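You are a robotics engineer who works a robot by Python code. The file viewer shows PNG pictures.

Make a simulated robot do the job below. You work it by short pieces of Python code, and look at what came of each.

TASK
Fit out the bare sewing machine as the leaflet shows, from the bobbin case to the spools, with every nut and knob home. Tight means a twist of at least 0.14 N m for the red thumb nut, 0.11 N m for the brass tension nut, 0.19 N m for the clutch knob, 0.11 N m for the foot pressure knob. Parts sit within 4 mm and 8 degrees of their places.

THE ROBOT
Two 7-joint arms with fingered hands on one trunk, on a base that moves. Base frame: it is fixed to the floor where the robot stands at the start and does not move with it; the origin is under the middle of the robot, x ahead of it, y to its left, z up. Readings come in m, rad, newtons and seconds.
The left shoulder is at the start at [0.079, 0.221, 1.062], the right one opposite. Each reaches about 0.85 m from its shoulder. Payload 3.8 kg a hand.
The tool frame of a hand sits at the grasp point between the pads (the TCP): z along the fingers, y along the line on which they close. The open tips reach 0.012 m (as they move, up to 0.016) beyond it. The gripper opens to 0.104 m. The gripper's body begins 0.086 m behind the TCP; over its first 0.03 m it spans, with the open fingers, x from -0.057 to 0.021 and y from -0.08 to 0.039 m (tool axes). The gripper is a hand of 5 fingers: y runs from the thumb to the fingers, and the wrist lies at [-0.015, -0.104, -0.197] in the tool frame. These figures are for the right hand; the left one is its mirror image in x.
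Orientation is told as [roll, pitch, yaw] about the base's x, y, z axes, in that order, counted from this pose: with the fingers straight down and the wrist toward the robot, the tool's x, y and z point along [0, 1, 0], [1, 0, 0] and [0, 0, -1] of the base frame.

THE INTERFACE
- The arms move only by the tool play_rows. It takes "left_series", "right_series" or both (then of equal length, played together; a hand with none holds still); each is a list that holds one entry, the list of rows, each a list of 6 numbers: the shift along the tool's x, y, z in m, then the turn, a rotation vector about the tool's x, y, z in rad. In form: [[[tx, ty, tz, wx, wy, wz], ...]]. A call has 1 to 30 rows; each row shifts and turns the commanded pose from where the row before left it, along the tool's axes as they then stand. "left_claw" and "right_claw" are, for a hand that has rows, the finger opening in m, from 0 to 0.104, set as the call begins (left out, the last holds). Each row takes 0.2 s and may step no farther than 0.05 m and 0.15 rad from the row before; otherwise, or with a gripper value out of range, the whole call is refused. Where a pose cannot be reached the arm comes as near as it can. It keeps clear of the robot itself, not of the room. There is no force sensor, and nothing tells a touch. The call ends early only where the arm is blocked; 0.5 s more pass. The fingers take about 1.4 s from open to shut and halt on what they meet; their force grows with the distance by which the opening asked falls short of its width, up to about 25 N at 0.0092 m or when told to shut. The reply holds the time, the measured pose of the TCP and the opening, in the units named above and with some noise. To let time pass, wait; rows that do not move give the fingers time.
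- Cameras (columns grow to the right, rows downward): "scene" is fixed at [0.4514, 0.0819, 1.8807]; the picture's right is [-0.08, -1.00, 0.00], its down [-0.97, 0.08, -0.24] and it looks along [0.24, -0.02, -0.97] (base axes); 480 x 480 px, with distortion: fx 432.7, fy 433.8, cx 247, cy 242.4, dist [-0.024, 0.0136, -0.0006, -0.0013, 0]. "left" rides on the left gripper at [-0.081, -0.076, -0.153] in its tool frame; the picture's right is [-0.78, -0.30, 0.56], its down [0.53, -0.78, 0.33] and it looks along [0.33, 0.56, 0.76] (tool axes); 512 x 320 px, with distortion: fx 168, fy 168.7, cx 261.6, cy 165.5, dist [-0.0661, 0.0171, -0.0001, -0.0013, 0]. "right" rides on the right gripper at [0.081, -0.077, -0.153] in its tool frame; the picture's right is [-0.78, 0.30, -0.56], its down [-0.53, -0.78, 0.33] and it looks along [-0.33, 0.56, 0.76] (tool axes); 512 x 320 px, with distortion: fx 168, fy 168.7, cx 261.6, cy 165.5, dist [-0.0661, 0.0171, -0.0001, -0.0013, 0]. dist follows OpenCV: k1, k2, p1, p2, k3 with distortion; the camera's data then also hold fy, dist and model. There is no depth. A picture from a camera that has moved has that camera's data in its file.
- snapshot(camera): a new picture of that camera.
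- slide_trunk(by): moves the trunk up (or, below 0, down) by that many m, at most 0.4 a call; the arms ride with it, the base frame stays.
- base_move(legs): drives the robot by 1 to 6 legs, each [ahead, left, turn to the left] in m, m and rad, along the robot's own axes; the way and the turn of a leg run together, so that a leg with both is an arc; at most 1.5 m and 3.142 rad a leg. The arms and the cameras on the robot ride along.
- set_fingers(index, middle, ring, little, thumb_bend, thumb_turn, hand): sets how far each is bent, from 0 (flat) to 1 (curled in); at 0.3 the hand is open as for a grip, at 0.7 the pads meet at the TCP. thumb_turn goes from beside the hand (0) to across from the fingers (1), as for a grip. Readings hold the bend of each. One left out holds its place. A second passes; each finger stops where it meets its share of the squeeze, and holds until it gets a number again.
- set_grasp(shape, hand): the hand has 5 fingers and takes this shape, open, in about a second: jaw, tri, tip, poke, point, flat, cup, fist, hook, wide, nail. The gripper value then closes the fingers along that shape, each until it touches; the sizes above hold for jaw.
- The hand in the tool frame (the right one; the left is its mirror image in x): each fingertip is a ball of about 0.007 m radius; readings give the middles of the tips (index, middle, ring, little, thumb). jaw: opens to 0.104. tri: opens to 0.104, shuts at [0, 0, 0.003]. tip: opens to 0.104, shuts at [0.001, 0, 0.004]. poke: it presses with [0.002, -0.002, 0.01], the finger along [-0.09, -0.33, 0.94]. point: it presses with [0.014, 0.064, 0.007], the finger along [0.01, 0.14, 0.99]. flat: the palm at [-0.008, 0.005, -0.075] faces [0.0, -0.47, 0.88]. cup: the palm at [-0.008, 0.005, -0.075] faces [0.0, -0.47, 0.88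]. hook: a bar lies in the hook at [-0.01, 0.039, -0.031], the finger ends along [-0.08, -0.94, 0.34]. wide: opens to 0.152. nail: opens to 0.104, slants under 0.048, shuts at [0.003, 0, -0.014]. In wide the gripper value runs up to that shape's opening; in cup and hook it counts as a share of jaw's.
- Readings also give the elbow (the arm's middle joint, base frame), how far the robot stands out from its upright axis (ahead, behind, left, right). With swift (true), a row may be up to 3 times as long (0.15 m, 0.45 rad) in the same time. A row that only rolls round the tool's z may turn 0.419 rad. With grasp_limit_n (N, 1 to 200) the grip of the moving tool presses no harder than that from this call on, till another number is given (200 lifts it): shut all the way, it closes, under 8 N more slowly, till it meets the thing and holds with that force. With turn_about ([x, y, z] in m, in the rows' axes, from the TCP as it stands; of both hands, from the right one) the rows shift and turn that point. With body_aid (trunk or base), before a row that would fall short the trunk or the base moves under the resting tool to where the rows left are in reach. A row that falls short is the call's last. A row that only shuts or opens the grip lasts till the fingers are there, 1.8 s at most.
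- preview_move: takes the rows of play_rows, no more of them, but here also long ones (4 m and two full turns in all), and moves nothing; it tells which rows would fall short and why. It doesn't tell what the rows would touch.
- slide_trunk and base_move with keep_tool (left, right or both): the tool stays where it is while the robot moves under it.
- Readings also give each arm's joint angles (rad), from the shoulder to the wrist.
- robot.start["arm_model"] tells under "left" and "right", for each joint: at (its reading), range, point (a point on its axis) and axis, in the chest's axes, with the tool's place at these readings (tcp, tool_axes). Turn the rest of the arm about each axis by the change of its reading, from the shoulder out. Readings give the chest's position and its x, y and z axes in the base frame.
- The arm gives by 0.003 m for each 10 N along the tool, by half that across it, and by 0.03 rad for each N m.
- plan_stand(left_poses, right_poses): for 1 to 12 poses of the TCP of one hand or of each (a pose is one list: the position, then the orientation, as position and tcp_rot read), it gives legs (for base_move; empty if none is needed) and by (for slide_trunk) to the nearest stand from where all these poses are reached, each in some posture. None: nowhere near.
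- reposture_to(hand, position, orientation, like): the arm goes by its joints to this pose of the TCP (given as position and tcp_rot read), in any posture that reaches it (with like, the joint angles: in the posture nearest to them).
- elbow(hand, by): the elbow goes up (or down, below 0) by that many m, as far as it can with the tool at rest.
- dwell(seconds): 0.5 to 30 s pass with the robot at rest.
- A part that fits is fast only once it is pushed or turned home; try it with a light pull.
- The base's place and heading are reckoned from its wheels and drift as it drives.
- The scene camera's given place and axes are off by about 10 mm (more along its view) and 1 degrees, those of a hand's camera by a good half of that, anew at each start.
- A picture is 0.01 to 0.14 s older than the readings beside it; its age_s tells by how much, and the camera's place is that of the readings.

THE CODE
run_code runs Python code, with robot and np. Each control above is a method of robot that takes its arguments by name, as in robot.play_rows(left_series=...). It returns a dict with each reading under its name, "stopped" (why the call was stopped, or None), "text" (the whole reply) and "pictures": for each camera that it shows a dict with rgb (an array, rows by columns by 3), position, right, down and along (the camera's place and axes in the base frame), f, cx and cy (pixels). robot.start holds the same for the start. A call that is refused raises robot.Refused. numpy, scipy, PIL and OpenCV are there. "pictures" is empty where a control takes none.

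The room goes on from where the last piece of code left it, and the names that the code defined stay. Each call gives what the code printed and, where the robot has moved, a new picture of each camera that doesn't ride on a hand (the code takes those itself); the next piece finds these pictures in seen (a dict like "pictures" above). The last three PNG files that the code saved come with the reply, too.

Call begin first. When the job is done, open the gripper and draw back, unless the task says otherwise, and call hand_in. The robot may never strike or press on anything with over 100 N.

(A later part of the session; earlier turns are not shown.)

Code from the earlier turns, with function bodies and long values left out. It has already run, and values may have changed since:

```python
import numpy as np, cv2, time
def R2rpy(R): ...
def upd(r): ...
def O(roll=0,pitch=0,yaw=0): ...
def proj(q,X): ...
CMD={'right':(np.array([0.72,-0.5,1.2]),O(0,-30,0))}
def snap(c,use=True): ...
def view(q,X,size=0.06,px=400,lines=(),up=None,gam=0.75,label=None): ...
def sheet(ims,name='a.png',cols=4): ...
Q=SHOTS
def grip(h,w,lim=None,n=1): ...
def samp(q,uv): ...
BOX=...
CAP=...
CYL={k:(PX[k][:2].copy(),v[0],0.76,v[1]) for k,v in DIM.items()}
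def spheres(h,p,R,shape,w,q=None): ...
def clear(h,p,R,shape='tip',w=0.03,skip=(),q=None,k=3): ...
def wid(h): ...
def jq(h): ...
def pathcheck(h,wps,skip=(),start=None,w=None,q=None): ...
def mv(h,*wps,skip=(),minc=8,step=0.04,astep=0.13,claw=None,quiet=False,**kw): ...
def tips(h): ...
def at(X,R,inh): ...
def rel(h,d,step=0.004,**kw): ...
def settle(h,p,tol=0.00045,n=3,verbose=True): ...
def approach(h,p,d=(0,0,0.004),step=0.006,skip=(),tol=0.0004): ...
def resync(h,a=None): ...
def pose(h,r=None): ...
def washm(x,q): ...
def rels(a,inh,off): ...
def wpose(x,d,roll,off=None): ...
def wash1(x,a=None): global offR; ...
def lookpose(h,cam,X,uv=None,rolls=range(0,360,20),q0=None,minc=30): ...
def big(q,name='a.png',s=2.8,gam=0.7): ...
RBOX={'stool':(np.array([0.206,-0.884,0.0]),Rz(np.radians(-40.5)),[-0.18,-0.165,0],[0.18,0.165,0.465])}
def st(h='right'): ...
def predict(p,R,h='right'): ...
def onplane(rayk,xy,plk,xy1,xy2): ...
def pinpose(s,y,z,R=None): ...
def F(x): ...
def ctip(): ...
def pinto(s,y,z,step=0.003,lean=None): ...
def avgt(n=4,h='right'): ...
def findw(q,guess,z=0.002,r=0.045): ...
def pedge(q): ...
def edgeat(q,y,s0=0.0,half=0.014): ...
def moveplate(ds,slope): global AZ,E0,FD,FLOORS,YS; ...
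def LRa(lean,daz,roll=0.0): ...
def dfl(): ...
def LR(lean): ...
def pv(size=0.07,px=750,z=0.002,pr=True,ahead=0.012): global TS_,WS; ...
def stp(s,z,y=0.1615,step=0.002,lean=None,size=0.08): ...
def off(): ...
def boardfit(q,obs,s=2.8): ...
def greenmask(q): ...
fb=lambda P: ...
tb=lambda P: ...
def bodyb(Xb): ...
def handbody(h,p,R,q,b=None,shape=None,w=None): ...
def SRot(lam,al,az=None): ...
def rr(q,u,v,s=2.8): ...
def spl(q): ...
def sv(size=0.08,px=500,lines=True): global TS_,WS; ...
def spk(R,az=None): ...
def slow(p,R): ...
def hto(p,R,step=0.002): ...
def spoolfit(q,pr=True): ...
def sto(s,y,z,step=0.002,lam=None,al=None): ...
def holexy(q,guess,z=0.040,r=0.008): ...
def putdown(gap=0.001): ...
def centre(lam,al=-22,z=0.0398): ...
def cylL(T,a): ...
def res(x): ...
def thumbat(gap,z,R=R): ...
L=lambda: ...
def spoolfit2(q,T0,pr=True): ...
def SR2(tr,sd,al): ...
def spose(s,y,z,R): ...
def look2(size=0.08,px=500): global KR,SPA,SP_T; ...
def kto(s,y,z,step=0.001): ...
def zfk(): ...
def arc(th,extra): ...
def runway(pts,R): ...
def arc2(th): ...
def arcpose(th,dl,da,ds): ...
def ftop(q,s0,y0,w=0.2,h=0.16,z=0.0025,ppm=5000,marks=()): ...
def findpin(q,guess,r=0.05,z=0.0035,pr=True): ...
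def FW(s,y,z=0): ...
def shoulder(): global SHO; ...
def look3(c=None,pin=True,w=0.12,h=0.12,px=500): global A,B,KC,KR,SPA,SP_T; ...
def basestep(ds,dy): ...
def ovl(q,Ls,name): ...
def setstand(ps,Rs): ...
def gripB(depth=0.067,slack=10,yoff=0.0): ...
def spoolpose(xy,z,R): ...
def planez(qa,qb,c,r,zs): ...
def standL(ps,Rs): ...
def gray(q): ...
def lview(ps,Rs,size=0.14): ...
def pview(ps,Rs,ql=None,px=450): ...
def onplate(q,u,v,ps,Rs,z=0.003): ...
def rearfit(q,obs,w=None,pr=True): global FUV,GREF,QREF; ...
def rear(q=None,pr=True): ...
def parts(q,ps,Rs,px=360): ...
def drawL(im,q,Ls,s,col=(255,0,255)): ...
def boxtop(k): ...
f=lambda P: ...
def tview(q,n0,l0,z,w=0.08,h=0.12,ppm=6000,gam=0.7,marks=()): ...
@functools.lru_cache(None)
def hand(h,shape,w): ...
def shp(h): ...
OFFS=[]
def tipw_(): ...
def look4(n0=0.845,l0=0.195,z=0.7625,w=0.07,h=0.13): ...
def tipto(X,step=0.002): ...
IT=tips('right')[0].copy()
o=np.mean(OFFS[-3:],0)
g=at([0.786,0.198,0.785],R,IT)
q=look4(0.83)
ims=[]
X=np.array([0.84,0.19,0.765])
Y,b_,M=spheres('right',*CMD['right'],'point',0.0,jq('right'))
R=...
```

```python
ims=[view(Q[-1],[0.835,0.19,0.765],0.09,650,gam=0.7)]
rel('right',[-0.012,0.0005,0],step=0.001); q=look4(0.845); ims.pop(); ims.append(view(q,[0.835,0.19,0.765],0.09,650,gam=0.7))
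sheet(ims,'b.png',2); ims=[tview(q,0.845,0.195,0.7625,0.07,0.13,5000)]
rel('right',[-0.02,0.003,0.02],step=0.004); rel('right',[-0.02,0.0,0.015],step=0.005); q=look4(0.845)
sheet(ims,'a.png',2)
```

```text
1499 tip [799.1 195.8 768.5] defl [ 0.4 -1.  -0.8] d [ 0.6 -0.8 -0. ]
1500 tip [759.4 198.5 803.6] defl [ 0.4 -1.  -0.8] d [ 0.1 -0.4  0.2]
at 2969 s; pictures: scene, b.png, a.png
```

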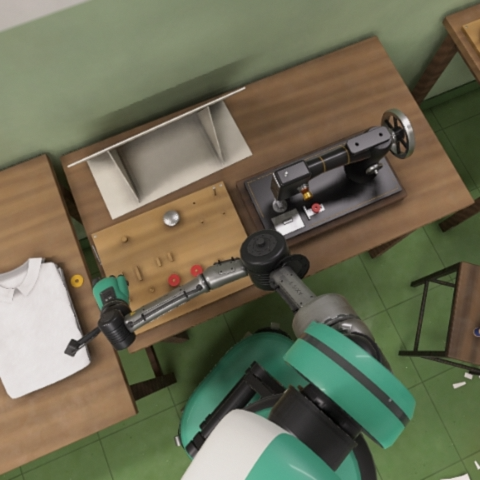

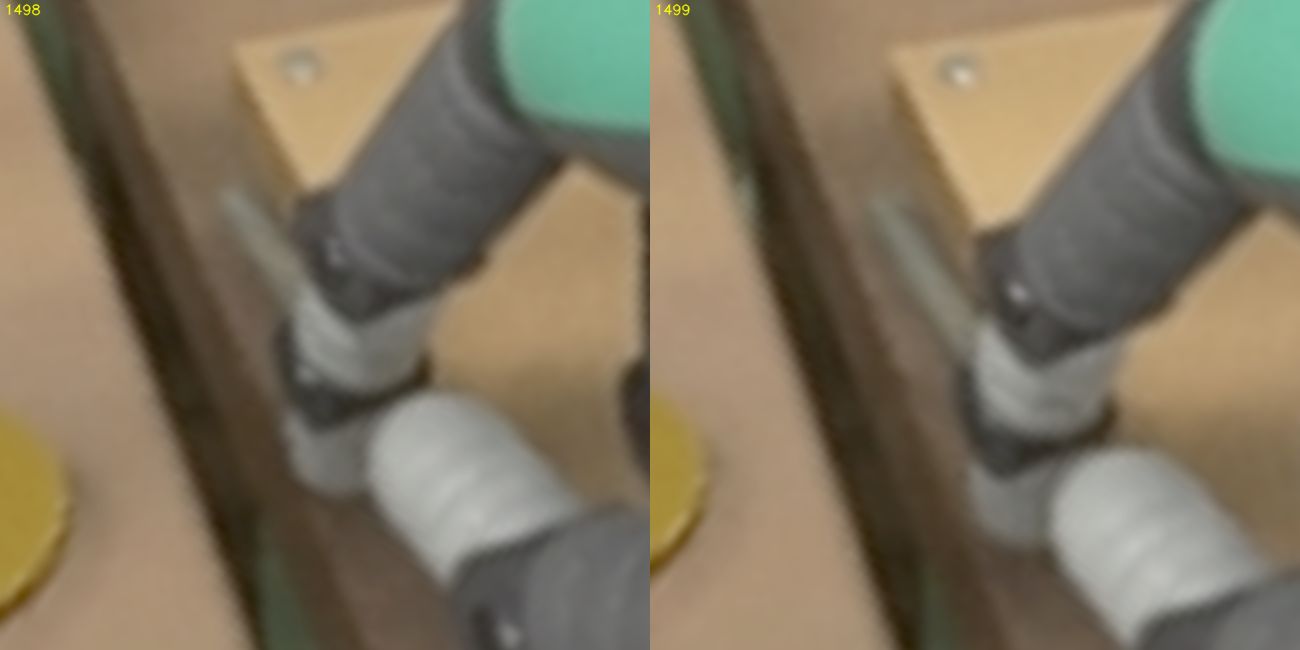

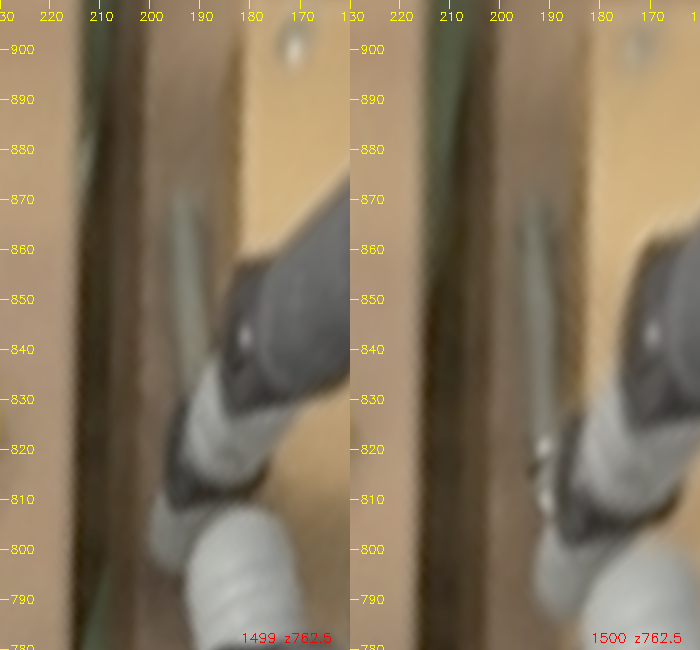

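```python
ims=[]; IT=tips('right')[0].copy()
tipto([0.80,0.203,0.80],0.008); tipto([0.862,0.2065,0.79],0.008); look4(0.85); ims.pop()
tipto([0.863,0.2065,0.7678],0.003); look4(0.85)
tipto([0.863,0.1978,0.7678],0.001); look4(0.85)
rel('right',[0,0.004,0.0005],step=0.001); rel('right',[0,0.002,0.02],step=0.004); tipto([0.765,0.1985,0.80],0.01); look4(0.85)
sheet(ims,'a.png',3)
```

```text
1501 tip [862.2 206.2 789.7] defl [0. 0. 0.] d [-0.   0.2 -0.5]
1502 tip [863.  206.3 767.8] defl [0. 0. 0.] d [ 0.2 -0.6  0.2]
1503 tip [863.4 197.7 768.5] defl [-0.2  0.2 -0.7] d [0.3 0.3 0.4]
1504 tip [765.4 198.1 800.6] defl [-0.2  0.2 -0.1] d [ 0.2 -0.2  0.4]
at 2982 s; pictures: scene, a.png
```

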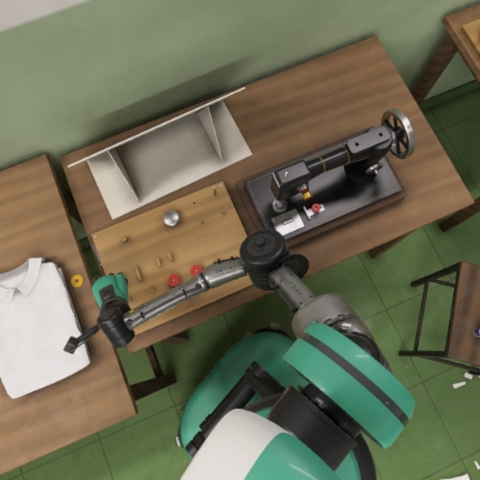

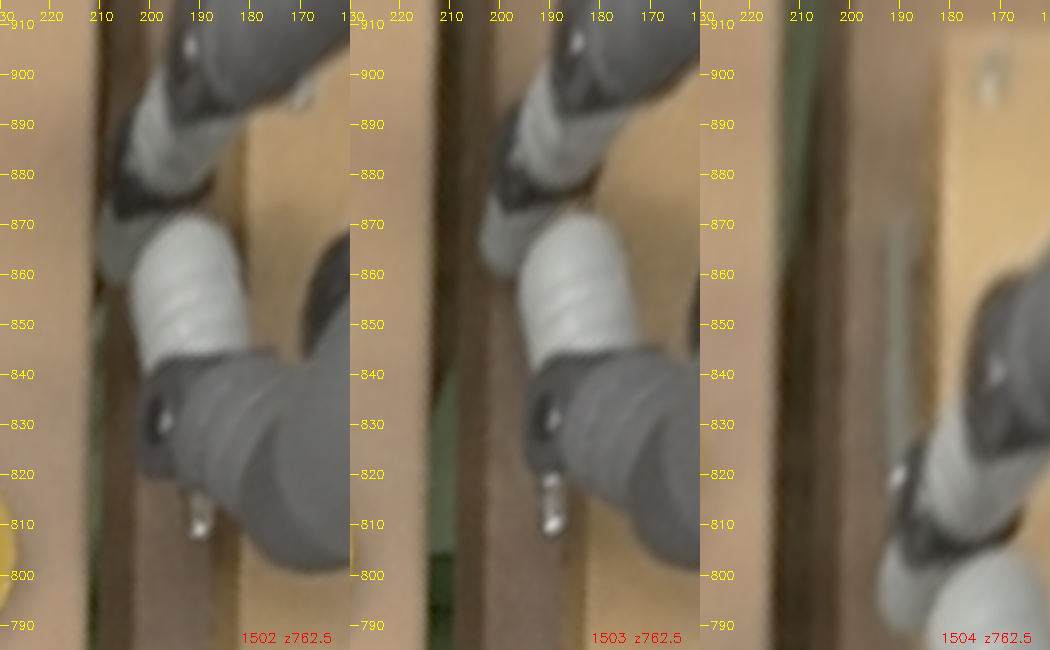

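```python
ims=[]
tipto([0.792,0.196,0.78],0.006); look4(0.845); ims.pop()
tipto([0.794,0.195,0.7668],0.002); look4(0.845); ims.pop()
tipto([0.797,0.1925,0.7662],0.001); look4(0.845)
rel('right',[0.011,0,0],step=0.001); look4(0.855)
rel('right',[0.008,0,0],step=0.001); look4(0.865)
sheet(ims,'a.png',3)
```

```text
1505 tip [792.5 195.7 779.8] defl [-0.2  0.2 -0.1] d [ 0.4 -0.7 -0.9]
1506 tip [793.9 194.7 767. ] defl [-0.2  0.2 -0.1] d [-0.9  0.5  0.3]
1507 tip [796.9 192.6 766.2] defl [-0.2  0.2 -0.1] d [-0.5  0.7  0.4]
1508 tip [807.6 193.1 766.6] defl [-0.2  0.2 -0.1] d [ 0.5  0.  -0.1]
1509 tip [815.8 193.3 766.7] defl [-0.2  0.2 -0.1] d [0.1 0.1 0.2]
at 2991 s; pictures: scene, a.png
```

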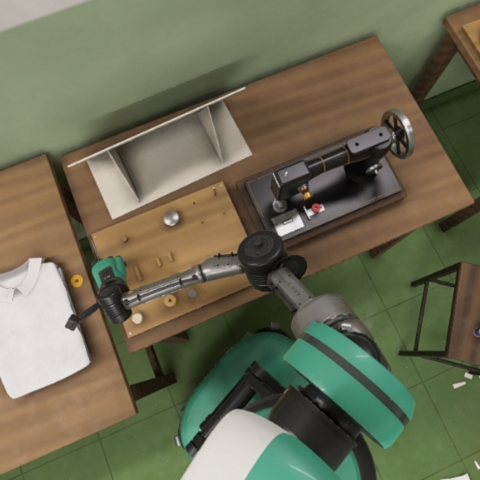

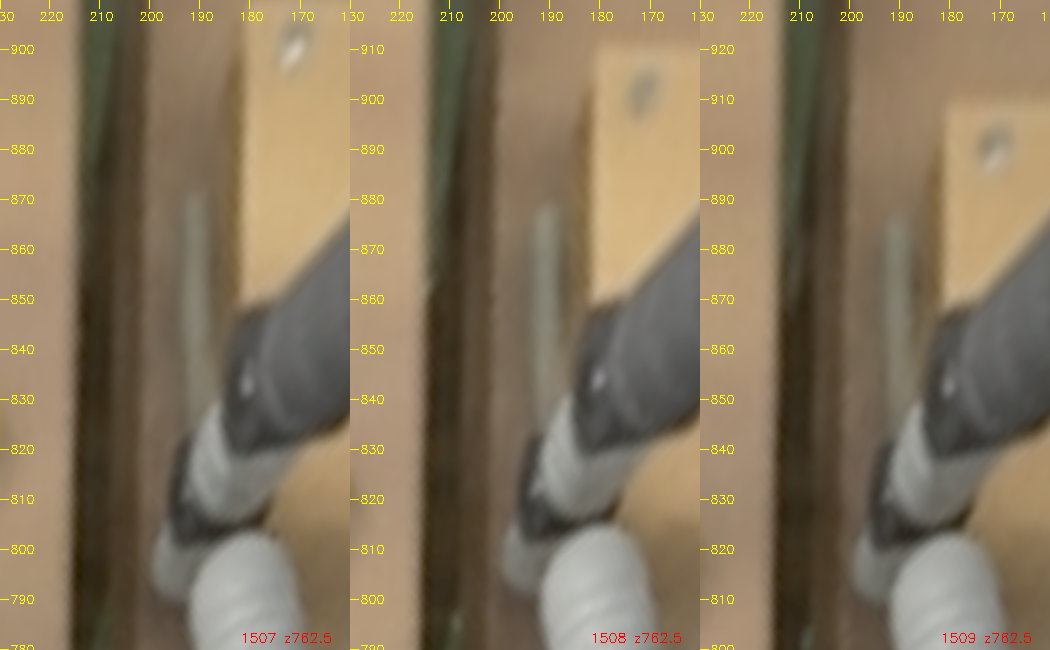

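```python
ims=[]
def pinl(q,n):
    ls=np.arange(0.186,0.2,0.0002); P=np.array([[[n_,l_,0.7635] for l_ in ls] for n_ in np.arange(n-0.004,n+0.004,0.001)]); v=samp(q,proj(q,P.reshape(-1,3))).reshape(len(P),len(ls),3).astype(float); f=(v[...,1]/v[...,0]).mean(0)
    w=np.clip(f-np.percentile(f,55),0,None); return (ls*w).sum()/w.sum(),f.max()-f.min()
print(pinl(Q[-1],0.879))
for k in range(5):
    rel('right',[0.010,0,0],step=0.00125); q=look4(0.875+0.01*k); nf=tipw_()[0]+0.063; l_,c_=pinl(q,nf); print('   front l %.1f contrast %.2f'%(l_*1e3,c_))
    if l_>0.1938 or c_<0.06: break
sheet(ims[-4:],'a.png',4)
```

```text
(np.float64(0.19112760248122085), np.float64(0.16487743986784498))
1510 tip [826.4 193.3 766.6] defl [-0.1  0.8 -0.1] d [-0.4 -0.3 -0.1]
   front l 190.6 contrast 0.18
1511 tip [836.1 193.3 766.7] defl [-0.1  0.8 -0.1] d [-0.5  0.1 -0. ]
   front l 190.1 contrast 0.17
1512 tip [844.9 192.6 766.1] defl [-0.7 -0.4  0.2] d [ 0.3  0.2 -0.4]
   front l 190.1 contrast 0.18
1513 tip [855.3 193.9 766.1] defl [-0.1  0.4  0.4] d [-0.4  0.8  0.5]
   front l 190.2 contrast 0.21
1514 tip [865.9 194.5 765.8] defl [0.2 1.  0.9] d [-0.3  0.1  0.5]
   front l 188.9 contrast 0.20
at 3002 s; pictures: scene, a.png
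```

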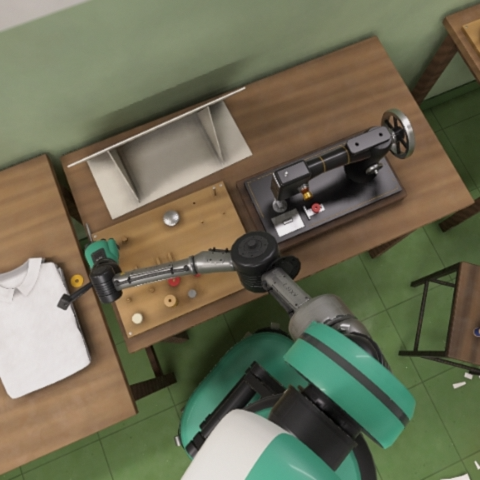

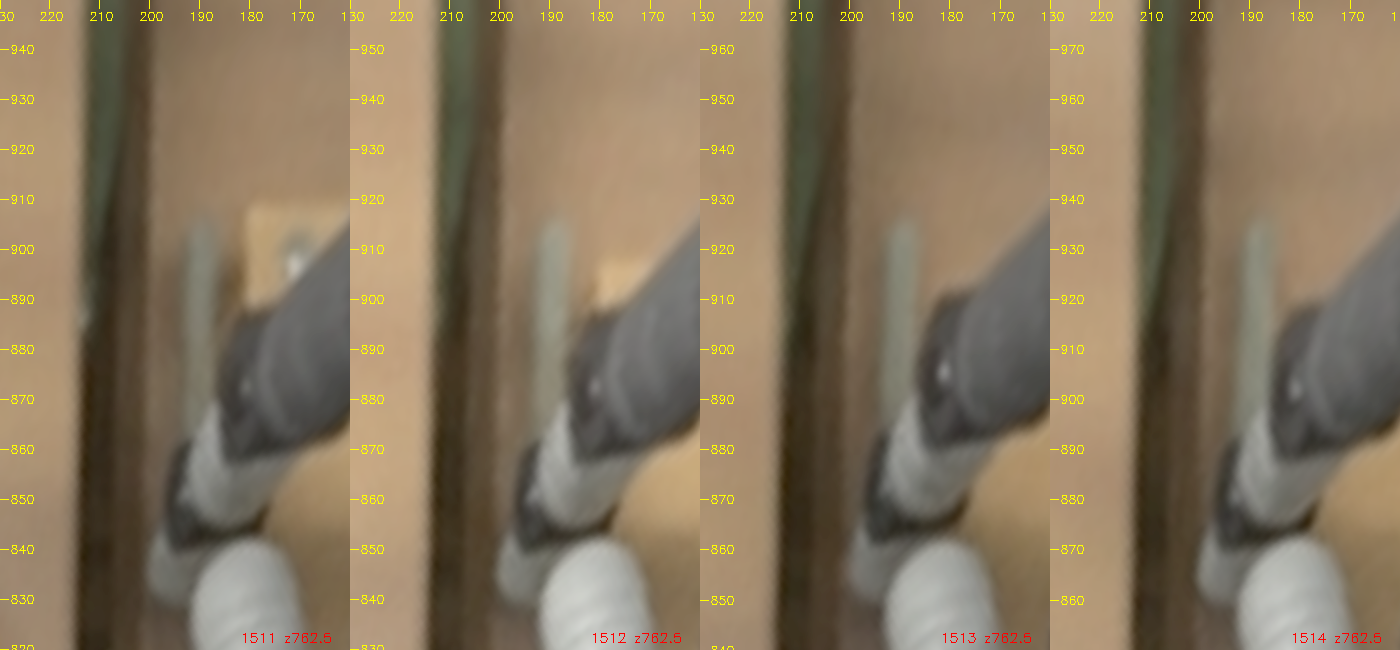

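```python
ims=[]
rel('right',[0.012,0,0],step=0.00125); q=look4(0.925); print(pinl(q,tipw_()[0]+0.063))
rel('right',[0.010,0,0],step=0.00125); q=look4(0.93); print(pinl(q,tipw_()[0]+0.063))
rel('right',[-0.004,0.001,0.001],step=0.001); rel('right',[0,0.003,0.016],step=0.004); tipto([0.86,0.20,0.80],0.008); q=look4(0.93,0.185)
sheet(ims,'a.png',3)
R=CMD['right'][1]; print([clear('right',at(X,R,IT),R,'point',0,skip=('table',),k=3) for X in([0.935,0.203,0.767],[0.935,0.165,0.767])],predict(at([0.935,0.203,0.767],R,IT),R)[:2])
```

```text
1515 tip [876.  194.2 766.9] defl [ 0.1 -0.8  0.1] d [ 0.4 -0.6 -0.2]
(np.float64(0.18853005601707332), np.float64(0.24070166340169452))
1516 tip [887.5 194.6 766.2] defl [0.3 0.9 0.6] d [-0.5  0.4 -0.4]
(np.float64(0.18807750725291786), np.float64(0.21954207827751837))
1517 tip [860.6 200.2 799.5] defl [0.3 0.9 0.6] d [-0.6 -0.2  0.5]
[[(7.3, 'side', 'thumb'), (17.8, 'board', 'mid'), (27.2, 'wpeg', 'little')], [(13.2, 'board', 'thumb'), (15.3, 'wpeg', 'ring'), (32.0, 'apron', 'index')]] (np.float64(0.0), array([ 1.14,  0.14, -1.31,  0.79,  0.46, -1.02,  1.22]))
at 3010 s; pictures: scene, a.png
```

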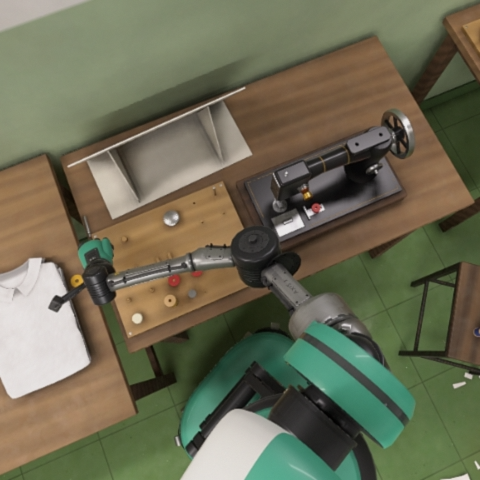

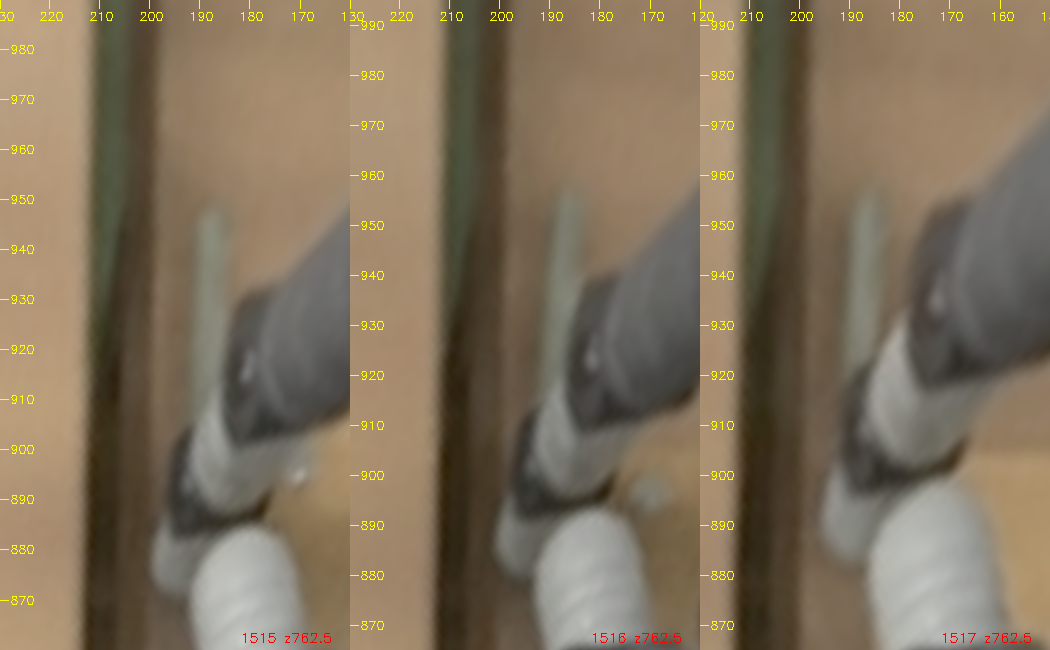

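```python
import inspect
st('right'); st('left')
print(tipw_())
```

```text
[0.798 0.179 0.801] [0.1 0.1 6.1] [ 1.09  0.31 -1.33  1.3   0.4  -1.31  1.39] elb [ 0.61 -0.16  1.05] [(16, 'board', 'mid'), (24, 'side', 'index')] 1.1996
[0.47  0.705 1.149] [ -0.1 -30.   19.9] [ 0.39  0.96  0.59  1.6   1.22 -1.26 -0.37] elb [0.14 0.45 1.06] [(310, 'side', 'arm'), (376, 'shirt', 'thumb')] 1.1996
[0.8606 0.2002 0.7995]
at 3010 s; pictures: none, as the robot has not moved
```

```python
ims=[]
q=look4(0.915,0.185,0.7625,0.09,0.14)
big(q,'a.png')
sheet(ims,'b.png',1)
```

```text
1518 tip [860.1 200.2 799.7] defl [0.3 0.9 0.6] d [-0.1 -0.3  0.3]
at 3010 s; pictures: a.png, b.png
```

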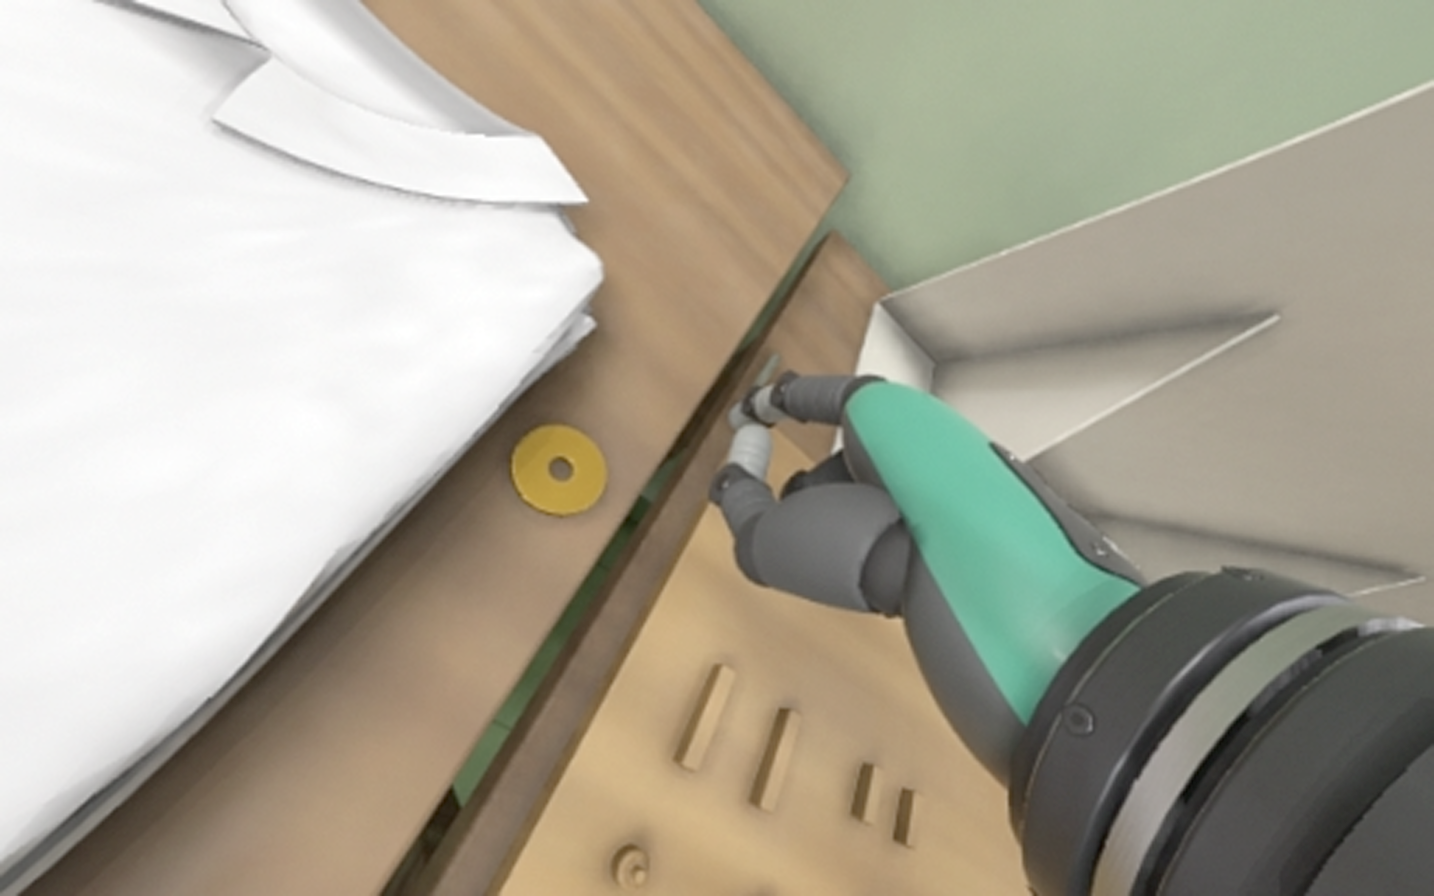

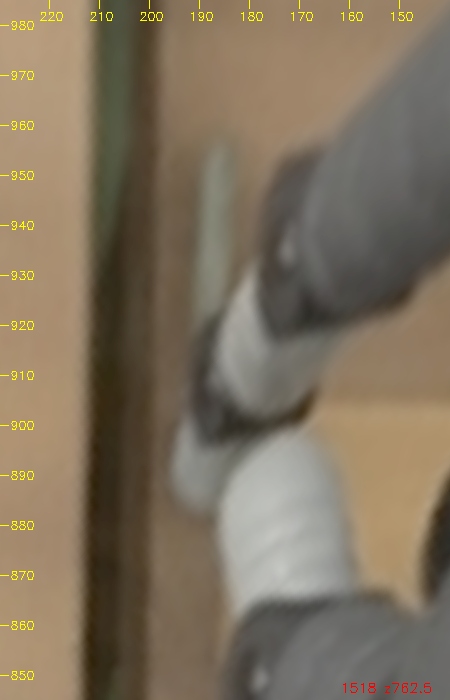

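```python
ims=[]
tipto([0.929,0.2025,0.80],0.008); look4(0.925,0.185,0.7625,0.07,0.11); st('right')
tipto([0.929,0.2025,0.780],0.004); look4(0.925,0.185,0.7625,0.07,0.11); st('right')
sheet(ims,'b.png',2)
```

```text
1519 tip [929.8 202.8 799.5] defl [0.3 0.9 0.6] d [ 0.1  0.5 -0.4]
[0.868 0.183 0.799] [0.1 0.2 6.1] [ 1.15  0.2  -1.28  0.95  0.46 -1.13  1.21] elb [ 0.61 -0.13  1.06] [(16, 'board', 'mid'), (22, 'side', 'index')] 1.1996
1520 tip [930.  203.  779.1] defl [0.3 0.9 0.6] d [ 0.1  0.  -0.3]
[0.868 0.182 0.779] [0.1 0.1 6.1] [ 1.13  0.17 -1.28  0.88  0.44 -1.08  1.22] elb [ 0.6  -0.12  1.06] [(-5, 'board', 'mid'), (9, 'table', 'index')] 1.1996
at 3014 s; pictures: scene, b.png
```

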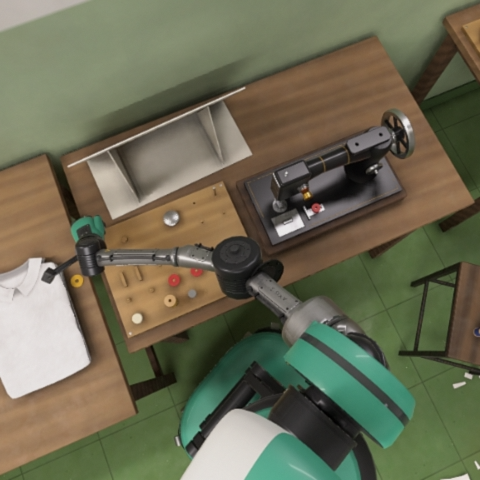

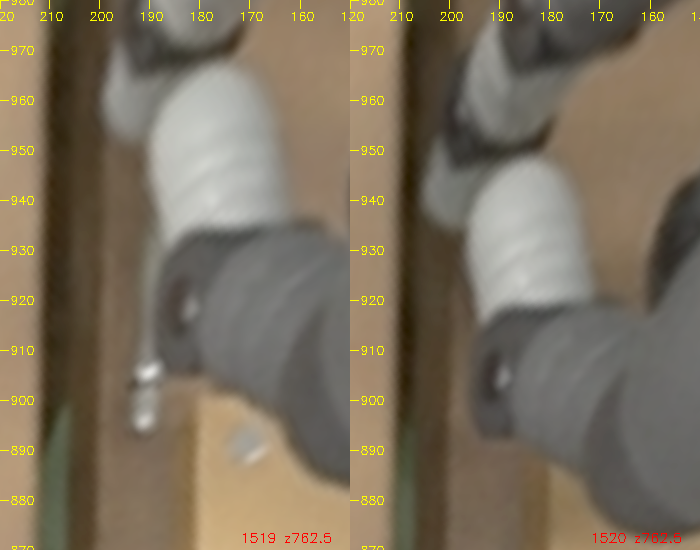

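```python
p,R=pose('right')
print((np.array([p+R@t for t in tips('right')])*1e3).round(1))
print(BOX['board'])
```

```text
[[929.4 203.4 778.4]
 [862.  172.3 836.3]
 [861.5 156.6 840.7]
 [862.  144.4 845.6]
 [897.  203.4 805.8]]
([0.597, -0.187, 0.76], array([0.893, 0.187, 0.774]))
at 3014 s; pictures: none, as the robot has not moved
```

```python
ims=[]
tipto([0.930,0.2025,0.771],0.003); look4(0.925,0.175,0.7625,0.07,0.11)
tipto([0.930,0.2025,0.7672],0.002); look4(0.925,0.175,0.7625,0.07,0.11)
tipto([0.930,0.194,0.7672],0.001); look4(0.925,0.175,0.7625,0.07,0.11)
tipto([0.930,0.186,0.7672],0.001); look4(0.925,0.175,0.7625,0.07,0.11)
sheet(ims,'b.png',4)
```

```text
1521 tip [931.  203.3 770.1] defl [0.3 0.9 0.6] d [ 0.2  0.4 -0.1]
1522 tip [930.5 202.9 767. ] defl [0.3 0.9 0.6] d [-0.9 -0.   0.9]
1523 tip [930.8 194.5 766.6] defl [0.3 0.9 0.6] d [ 0.3 -0.  -0.5]
1524 tip [929.1 185.8 767.4] defl [-0.1 -0.8  0. ] d [ 0.3  0.1 -0.1]
at 3019 s; pictures: scene, b.png
```

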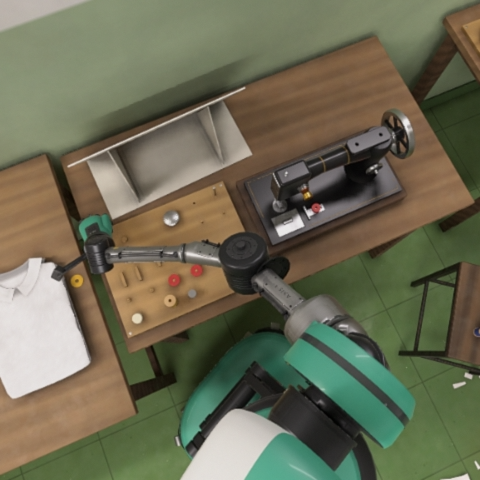

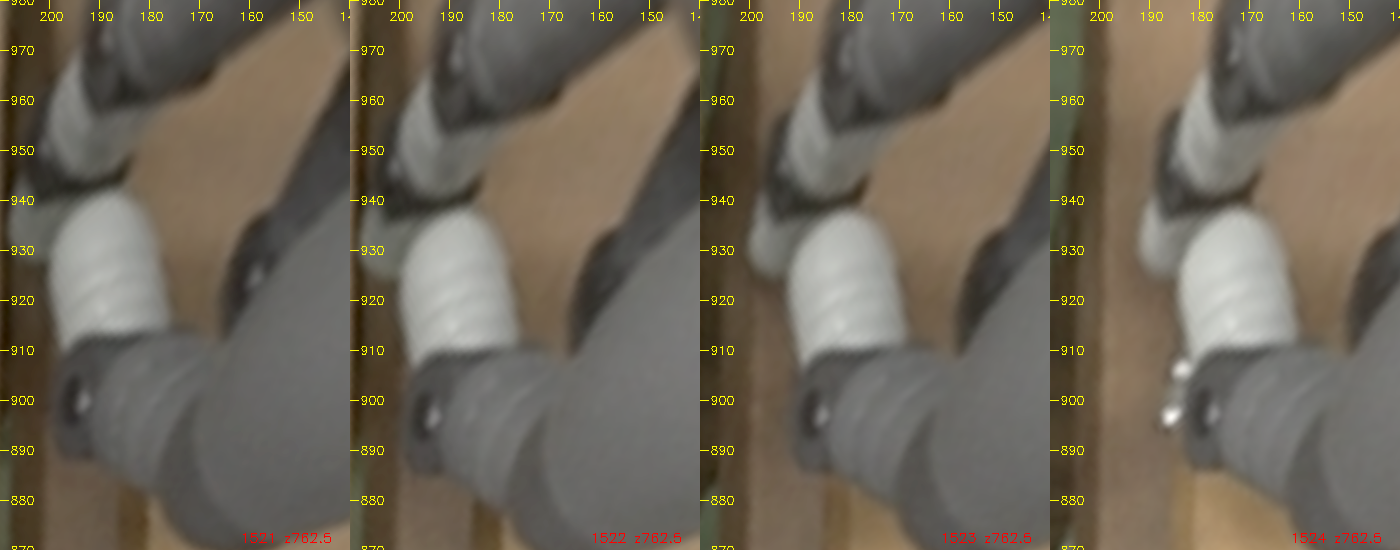

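```python
ims=[]
tipto([0.930,0.190,0.7685],0.002); tipto([0.930,0.192,0.80],0.006); tipto([0.87,0.19,0.80],0.012); q=look4(0.925,0.17,0.7625,0.08,0.11)
tipto([0.96,0.17,0.81],0.015); q=look4(0.925,0.17,0.7625,0.08,0.11)
sheet(ims,'b.png',2)
```

```text
1525 tip [868.9 189.2 799.9] defl [-0.1 -0.8  0. ] d [-1.5 -1.3  0.6]
1526 tip [959. 170. 810.] defl [-0.1 -0.8  0. ] d [ 0.3  0.9 -0.6]
at 3025 s; pictures: scene, b.png
```

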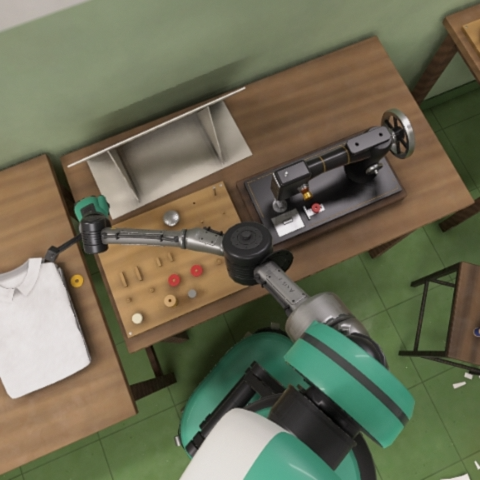

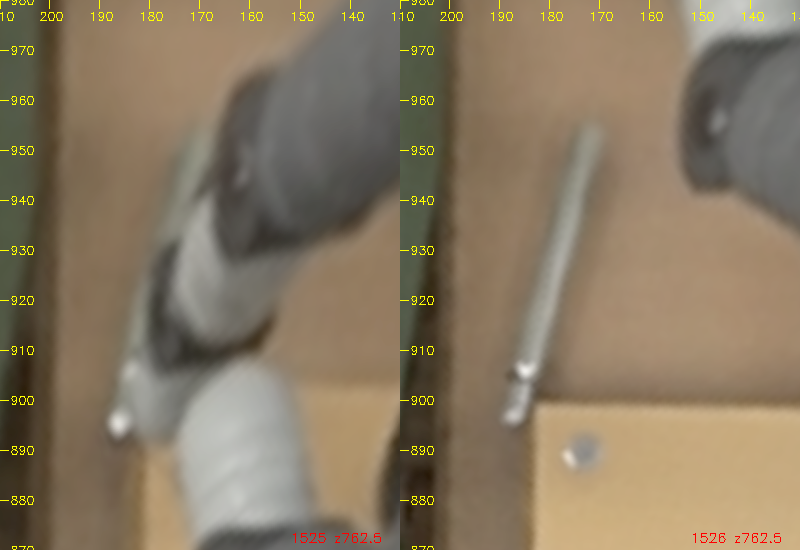

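```python
ims=[]
tipto([0.921,0.197,0.80],0.012); tipto([0.921,0.197,0.772],0.006); look4(0.925,0.165,0.7625,0.08,0.11)
tipto([0.921,0.197,0.7672],0.002); tipto([0.921,0.180,0.7672],0.001); look4(0.925,0.165,0.7625,0.08,0.11)
tipto([0.921,0.172,0.7672],0.001); look4(0.925,0.165,0.7625,0.08,0.11)
tipto([0.921,0.176,0.7685],0.002); tipto([0.921,0.178,0.80],0.006); tipto([0.96,0.155,0.82],0.015); q=look4(0.925,0.165,0.7625,0.08,0.11)
sheet(ims,'b.png',4)
```

```text
1527 tip [920.2 196.6 771.6] defl [-0.1 -0.8  0. ] d [ 0.8  0.1 -0.7]
1528 tip [922.2 181.5 767.4] defl [0.5 1.2 0.1] d [-1.1  0.5  1.6]
1529 tip [920.2 170.6 767.2] defl [-1.1 -1.1  0.3] d [ 0.7 -0.  -0. ]
1530 tip [959.  154.6 820.3] defl [-0.6 -0.5  0.2] d [-0.5 -0.2 -0.3]
at 3039 s; pictures: scene, b.png
```

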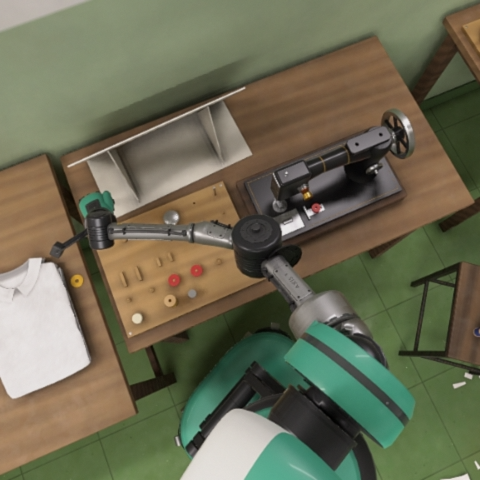

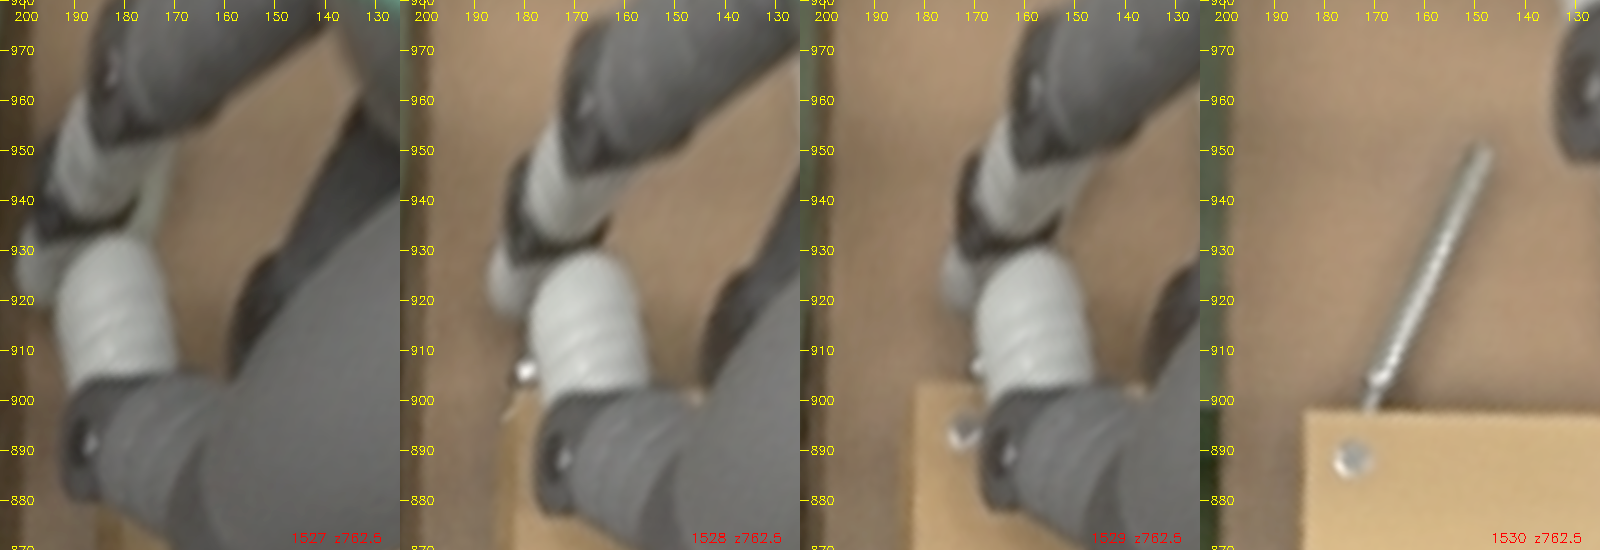

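```python
PIN1=(np.array([0.896,0.172,0.7625]),np.array([0.951,0.148,0.7625]))
tipto([0.90,0.15,0.90],0.02)
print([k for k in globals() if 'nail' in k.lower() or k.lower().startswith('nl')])
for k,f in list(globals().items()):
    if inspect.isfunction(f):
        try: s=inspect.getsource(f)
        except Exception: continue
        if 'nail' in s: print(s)
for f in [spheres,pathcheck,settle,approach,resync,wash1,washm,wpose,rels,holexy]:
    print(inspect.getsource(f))
print(BOX.keys(),CAP.keys(),CYL.keys(),RBOX.keys())
```

```text
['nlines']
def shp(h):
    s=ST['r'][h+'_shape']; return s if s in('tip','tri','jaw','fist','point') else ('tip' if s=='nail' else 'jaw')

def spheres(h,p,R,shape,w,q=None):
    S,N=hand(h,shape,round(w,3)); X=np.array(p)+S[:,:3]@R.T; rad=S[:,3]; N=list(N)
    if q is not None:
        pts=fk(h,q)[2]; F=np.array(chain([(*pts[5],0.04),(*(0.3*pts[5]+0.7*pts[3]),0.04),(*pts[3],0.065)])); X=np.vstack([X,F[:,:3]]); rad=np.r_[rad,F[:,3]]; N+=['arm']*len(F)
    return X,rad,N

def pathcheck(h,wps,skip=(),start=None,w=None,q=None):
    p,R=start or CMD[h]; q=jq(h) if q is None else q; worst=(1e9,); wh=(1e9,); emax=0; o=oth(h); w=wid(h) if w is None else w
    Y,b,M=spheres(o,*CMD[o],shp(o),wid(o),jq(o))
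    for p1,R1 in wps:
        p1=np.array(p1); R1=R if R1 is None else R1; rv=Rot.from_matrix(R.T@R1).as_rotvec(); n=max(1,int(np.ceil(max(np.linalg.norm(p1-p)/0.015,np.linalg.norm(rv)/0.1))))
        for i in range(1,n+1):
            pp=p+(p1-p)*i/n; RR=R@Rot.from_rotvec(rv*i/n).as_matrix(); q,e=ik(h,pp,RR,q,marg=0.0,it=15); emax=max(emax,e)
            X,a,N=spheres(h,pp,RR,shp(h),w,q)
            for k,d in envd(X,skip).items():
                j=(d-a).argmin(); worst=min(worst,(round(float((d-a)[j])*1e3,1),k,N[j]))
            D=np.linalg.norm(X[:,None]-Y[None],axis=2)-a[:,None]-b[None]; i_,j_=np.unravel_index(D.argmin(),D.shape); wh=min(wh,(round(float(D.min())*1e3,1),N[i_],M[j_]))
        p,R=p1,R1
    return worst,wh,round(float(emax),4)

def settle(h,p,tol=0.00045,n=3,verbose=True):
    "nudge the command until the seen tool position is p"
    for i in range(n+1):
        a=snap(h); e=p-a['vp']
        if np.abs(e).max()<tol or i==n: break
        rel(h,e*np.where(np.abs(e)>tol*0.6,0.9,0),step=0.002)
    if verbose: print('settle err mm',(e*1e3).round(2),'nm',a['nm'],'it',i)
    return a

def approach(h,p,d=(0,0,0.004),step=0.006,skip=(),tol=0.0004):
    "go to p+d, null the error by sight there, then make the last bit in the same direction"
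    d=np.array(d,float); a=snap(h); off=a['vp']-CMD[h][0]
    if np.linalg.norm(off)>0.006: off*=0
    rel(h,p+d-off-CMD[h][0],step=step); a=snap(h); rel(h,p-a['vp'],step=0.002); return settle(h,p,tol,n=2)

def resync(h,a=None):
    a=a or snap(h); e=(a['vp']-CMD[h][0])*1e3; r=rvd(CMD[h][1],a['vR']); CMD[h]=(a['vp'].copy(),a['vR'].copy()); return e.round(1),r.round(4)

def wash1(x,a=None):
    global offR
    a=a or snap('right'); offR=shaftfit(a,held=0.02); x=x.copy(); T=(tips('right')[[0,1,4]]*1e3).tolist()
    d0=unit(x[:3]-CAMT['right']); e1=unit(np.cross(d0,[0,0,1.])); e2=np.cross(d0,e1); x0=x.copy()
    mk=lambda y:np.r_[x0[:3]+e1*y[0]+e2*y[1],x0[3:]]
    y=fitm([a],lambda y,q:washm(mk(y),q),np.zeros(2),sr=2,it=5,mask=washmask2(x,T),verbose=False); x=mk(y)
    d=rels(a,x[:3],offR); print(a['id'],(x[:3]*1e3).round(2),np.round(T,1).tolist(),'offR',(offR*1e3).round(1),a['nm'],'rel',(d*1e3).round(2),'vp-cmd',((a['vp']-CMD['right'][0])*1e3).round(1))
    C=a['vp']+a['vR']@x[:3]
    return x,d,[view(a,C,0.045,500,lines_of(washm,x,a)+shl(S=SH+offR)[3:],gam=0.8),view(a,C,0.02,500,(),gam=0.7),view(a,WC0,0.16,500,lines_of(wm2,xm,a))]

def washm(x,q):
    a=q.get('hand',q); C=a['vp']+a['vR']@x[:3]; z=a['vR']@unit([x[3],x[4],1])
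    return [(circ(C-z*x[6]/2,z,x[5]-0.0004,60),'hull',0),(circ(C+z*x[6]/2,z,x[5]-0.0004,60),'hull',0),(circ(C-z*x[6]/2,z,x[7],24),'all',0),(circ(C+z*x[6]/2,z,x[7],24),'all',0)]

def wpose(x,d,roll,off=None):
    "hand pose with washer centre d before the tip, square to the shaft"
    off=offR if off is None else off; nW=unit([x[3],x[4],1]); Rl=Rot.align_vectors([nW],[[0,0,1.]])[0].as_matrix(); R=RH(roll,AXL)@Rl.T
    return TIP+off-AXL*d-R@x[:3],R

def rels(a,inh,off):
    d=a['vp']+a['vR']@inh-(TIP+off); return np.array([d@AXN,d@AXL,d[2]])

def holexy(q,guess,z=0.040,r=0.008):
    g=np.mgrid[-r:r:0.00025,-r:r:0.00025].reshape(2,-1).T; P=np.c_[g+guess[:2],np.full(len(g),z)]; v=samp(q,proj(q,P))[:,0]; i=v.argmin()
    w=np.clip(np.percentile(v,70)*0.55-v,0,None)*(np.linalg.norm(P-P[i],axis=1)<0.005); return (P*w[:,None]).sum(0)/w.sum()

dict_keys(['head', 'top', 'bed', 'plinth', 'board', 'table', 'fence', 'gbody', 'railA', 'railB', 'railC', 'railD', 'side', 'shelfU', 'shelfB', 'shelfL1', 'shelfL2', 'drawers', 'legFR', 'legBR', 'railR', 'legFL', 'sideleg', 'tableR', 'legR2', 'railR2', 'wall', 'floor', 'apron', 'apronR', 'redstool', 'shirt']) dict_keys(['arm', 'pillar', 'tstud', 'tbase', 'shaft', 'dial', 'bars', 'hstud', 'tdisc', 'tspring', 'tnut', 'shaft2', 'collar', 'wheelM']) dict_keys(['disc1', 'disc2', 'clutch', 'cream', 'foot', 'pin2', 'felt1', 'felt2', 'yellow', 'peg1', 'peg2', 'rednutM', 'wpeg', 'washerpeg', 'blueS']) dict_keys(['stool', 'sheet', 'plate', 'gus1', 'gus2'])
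at 3040 s; pictures: scene
```

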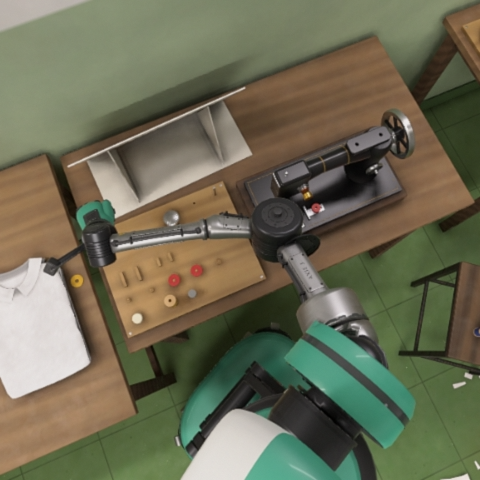

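```python
resync('right')
mv('right',([0.80,0.20,0.91],O(0,0,6)),skip=('leaf',))
upd(robot.set_grasp(shape='nail',hand='right'))
ims=[]
for w in [0.042,0.031,0.015,0.004]:
    grip('right',w,200); grip('right',w)
    print(w,wid('right'),(tips('right')*1e3).round(1).tolist())
    q=snap('right',False); ims.append(view(q,q['vp']+q['vR']@np.array([0,0,-0.01]),0.05,450,(),gam=0.7))
grip('right',0.042)
sheet(ims,'b.png',4)
mv('right',([0.7815,0.25,0.87],O(0,0,6)),skip=('leaf',),minc=0)
q=snap('right',False); big(q,'a.png'); st('right')
```

```text
mv right (82.5, 'shirt', 'index') (439.3, 'cam', 'cam')
0.042 0.0411 [[1.4, 28.1, -14.1], [-9.6, -3.8, -46.8], [-24.6, -7.5, -56.4], [-37.2, -7.5, -62.7], [1.1, -29.4, -14.7]]
0.031 0.0318 [[1.9, 22.8, -14.0], [-9.6, -3.8, -46.8], [-24.6, -7.5, -56.4], [-37.2, -7.5, -62.7], [2.1, -23.1, -15.9]]
0.015 0.0151 [[3.8, 15.2, -14.5], [-9.1, -4.2, -48.2], [-24.6, -7.5, -56.4], [-37.2, -7.5, -62.7], [3.5, -14.9, -14.5]]
0.004 0.0038 [[3.0, 9.2, -14.4], [-9.7, -3.9, -46.6], [-24.6, -7.5, -56.4], [-36.1, -8.0, -61.3], [2.0, -10.4, -14.8]]
mv right (26.4, 'shirt', 'index') (414.1, 'cam', 'cam')
[0.78  0.251 0.87 ] [-0.2  0.2  6.2] [ 1.23  0.11 -1.31  1.18  0.47 -1.43  1.36] elb [ 0.6  -0.1   1.08] [(24, 'shirt', 'index'), (53, 'side', 'index')] 1.1986
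at 3051 s; pictures: scene, b.png, a.png
```

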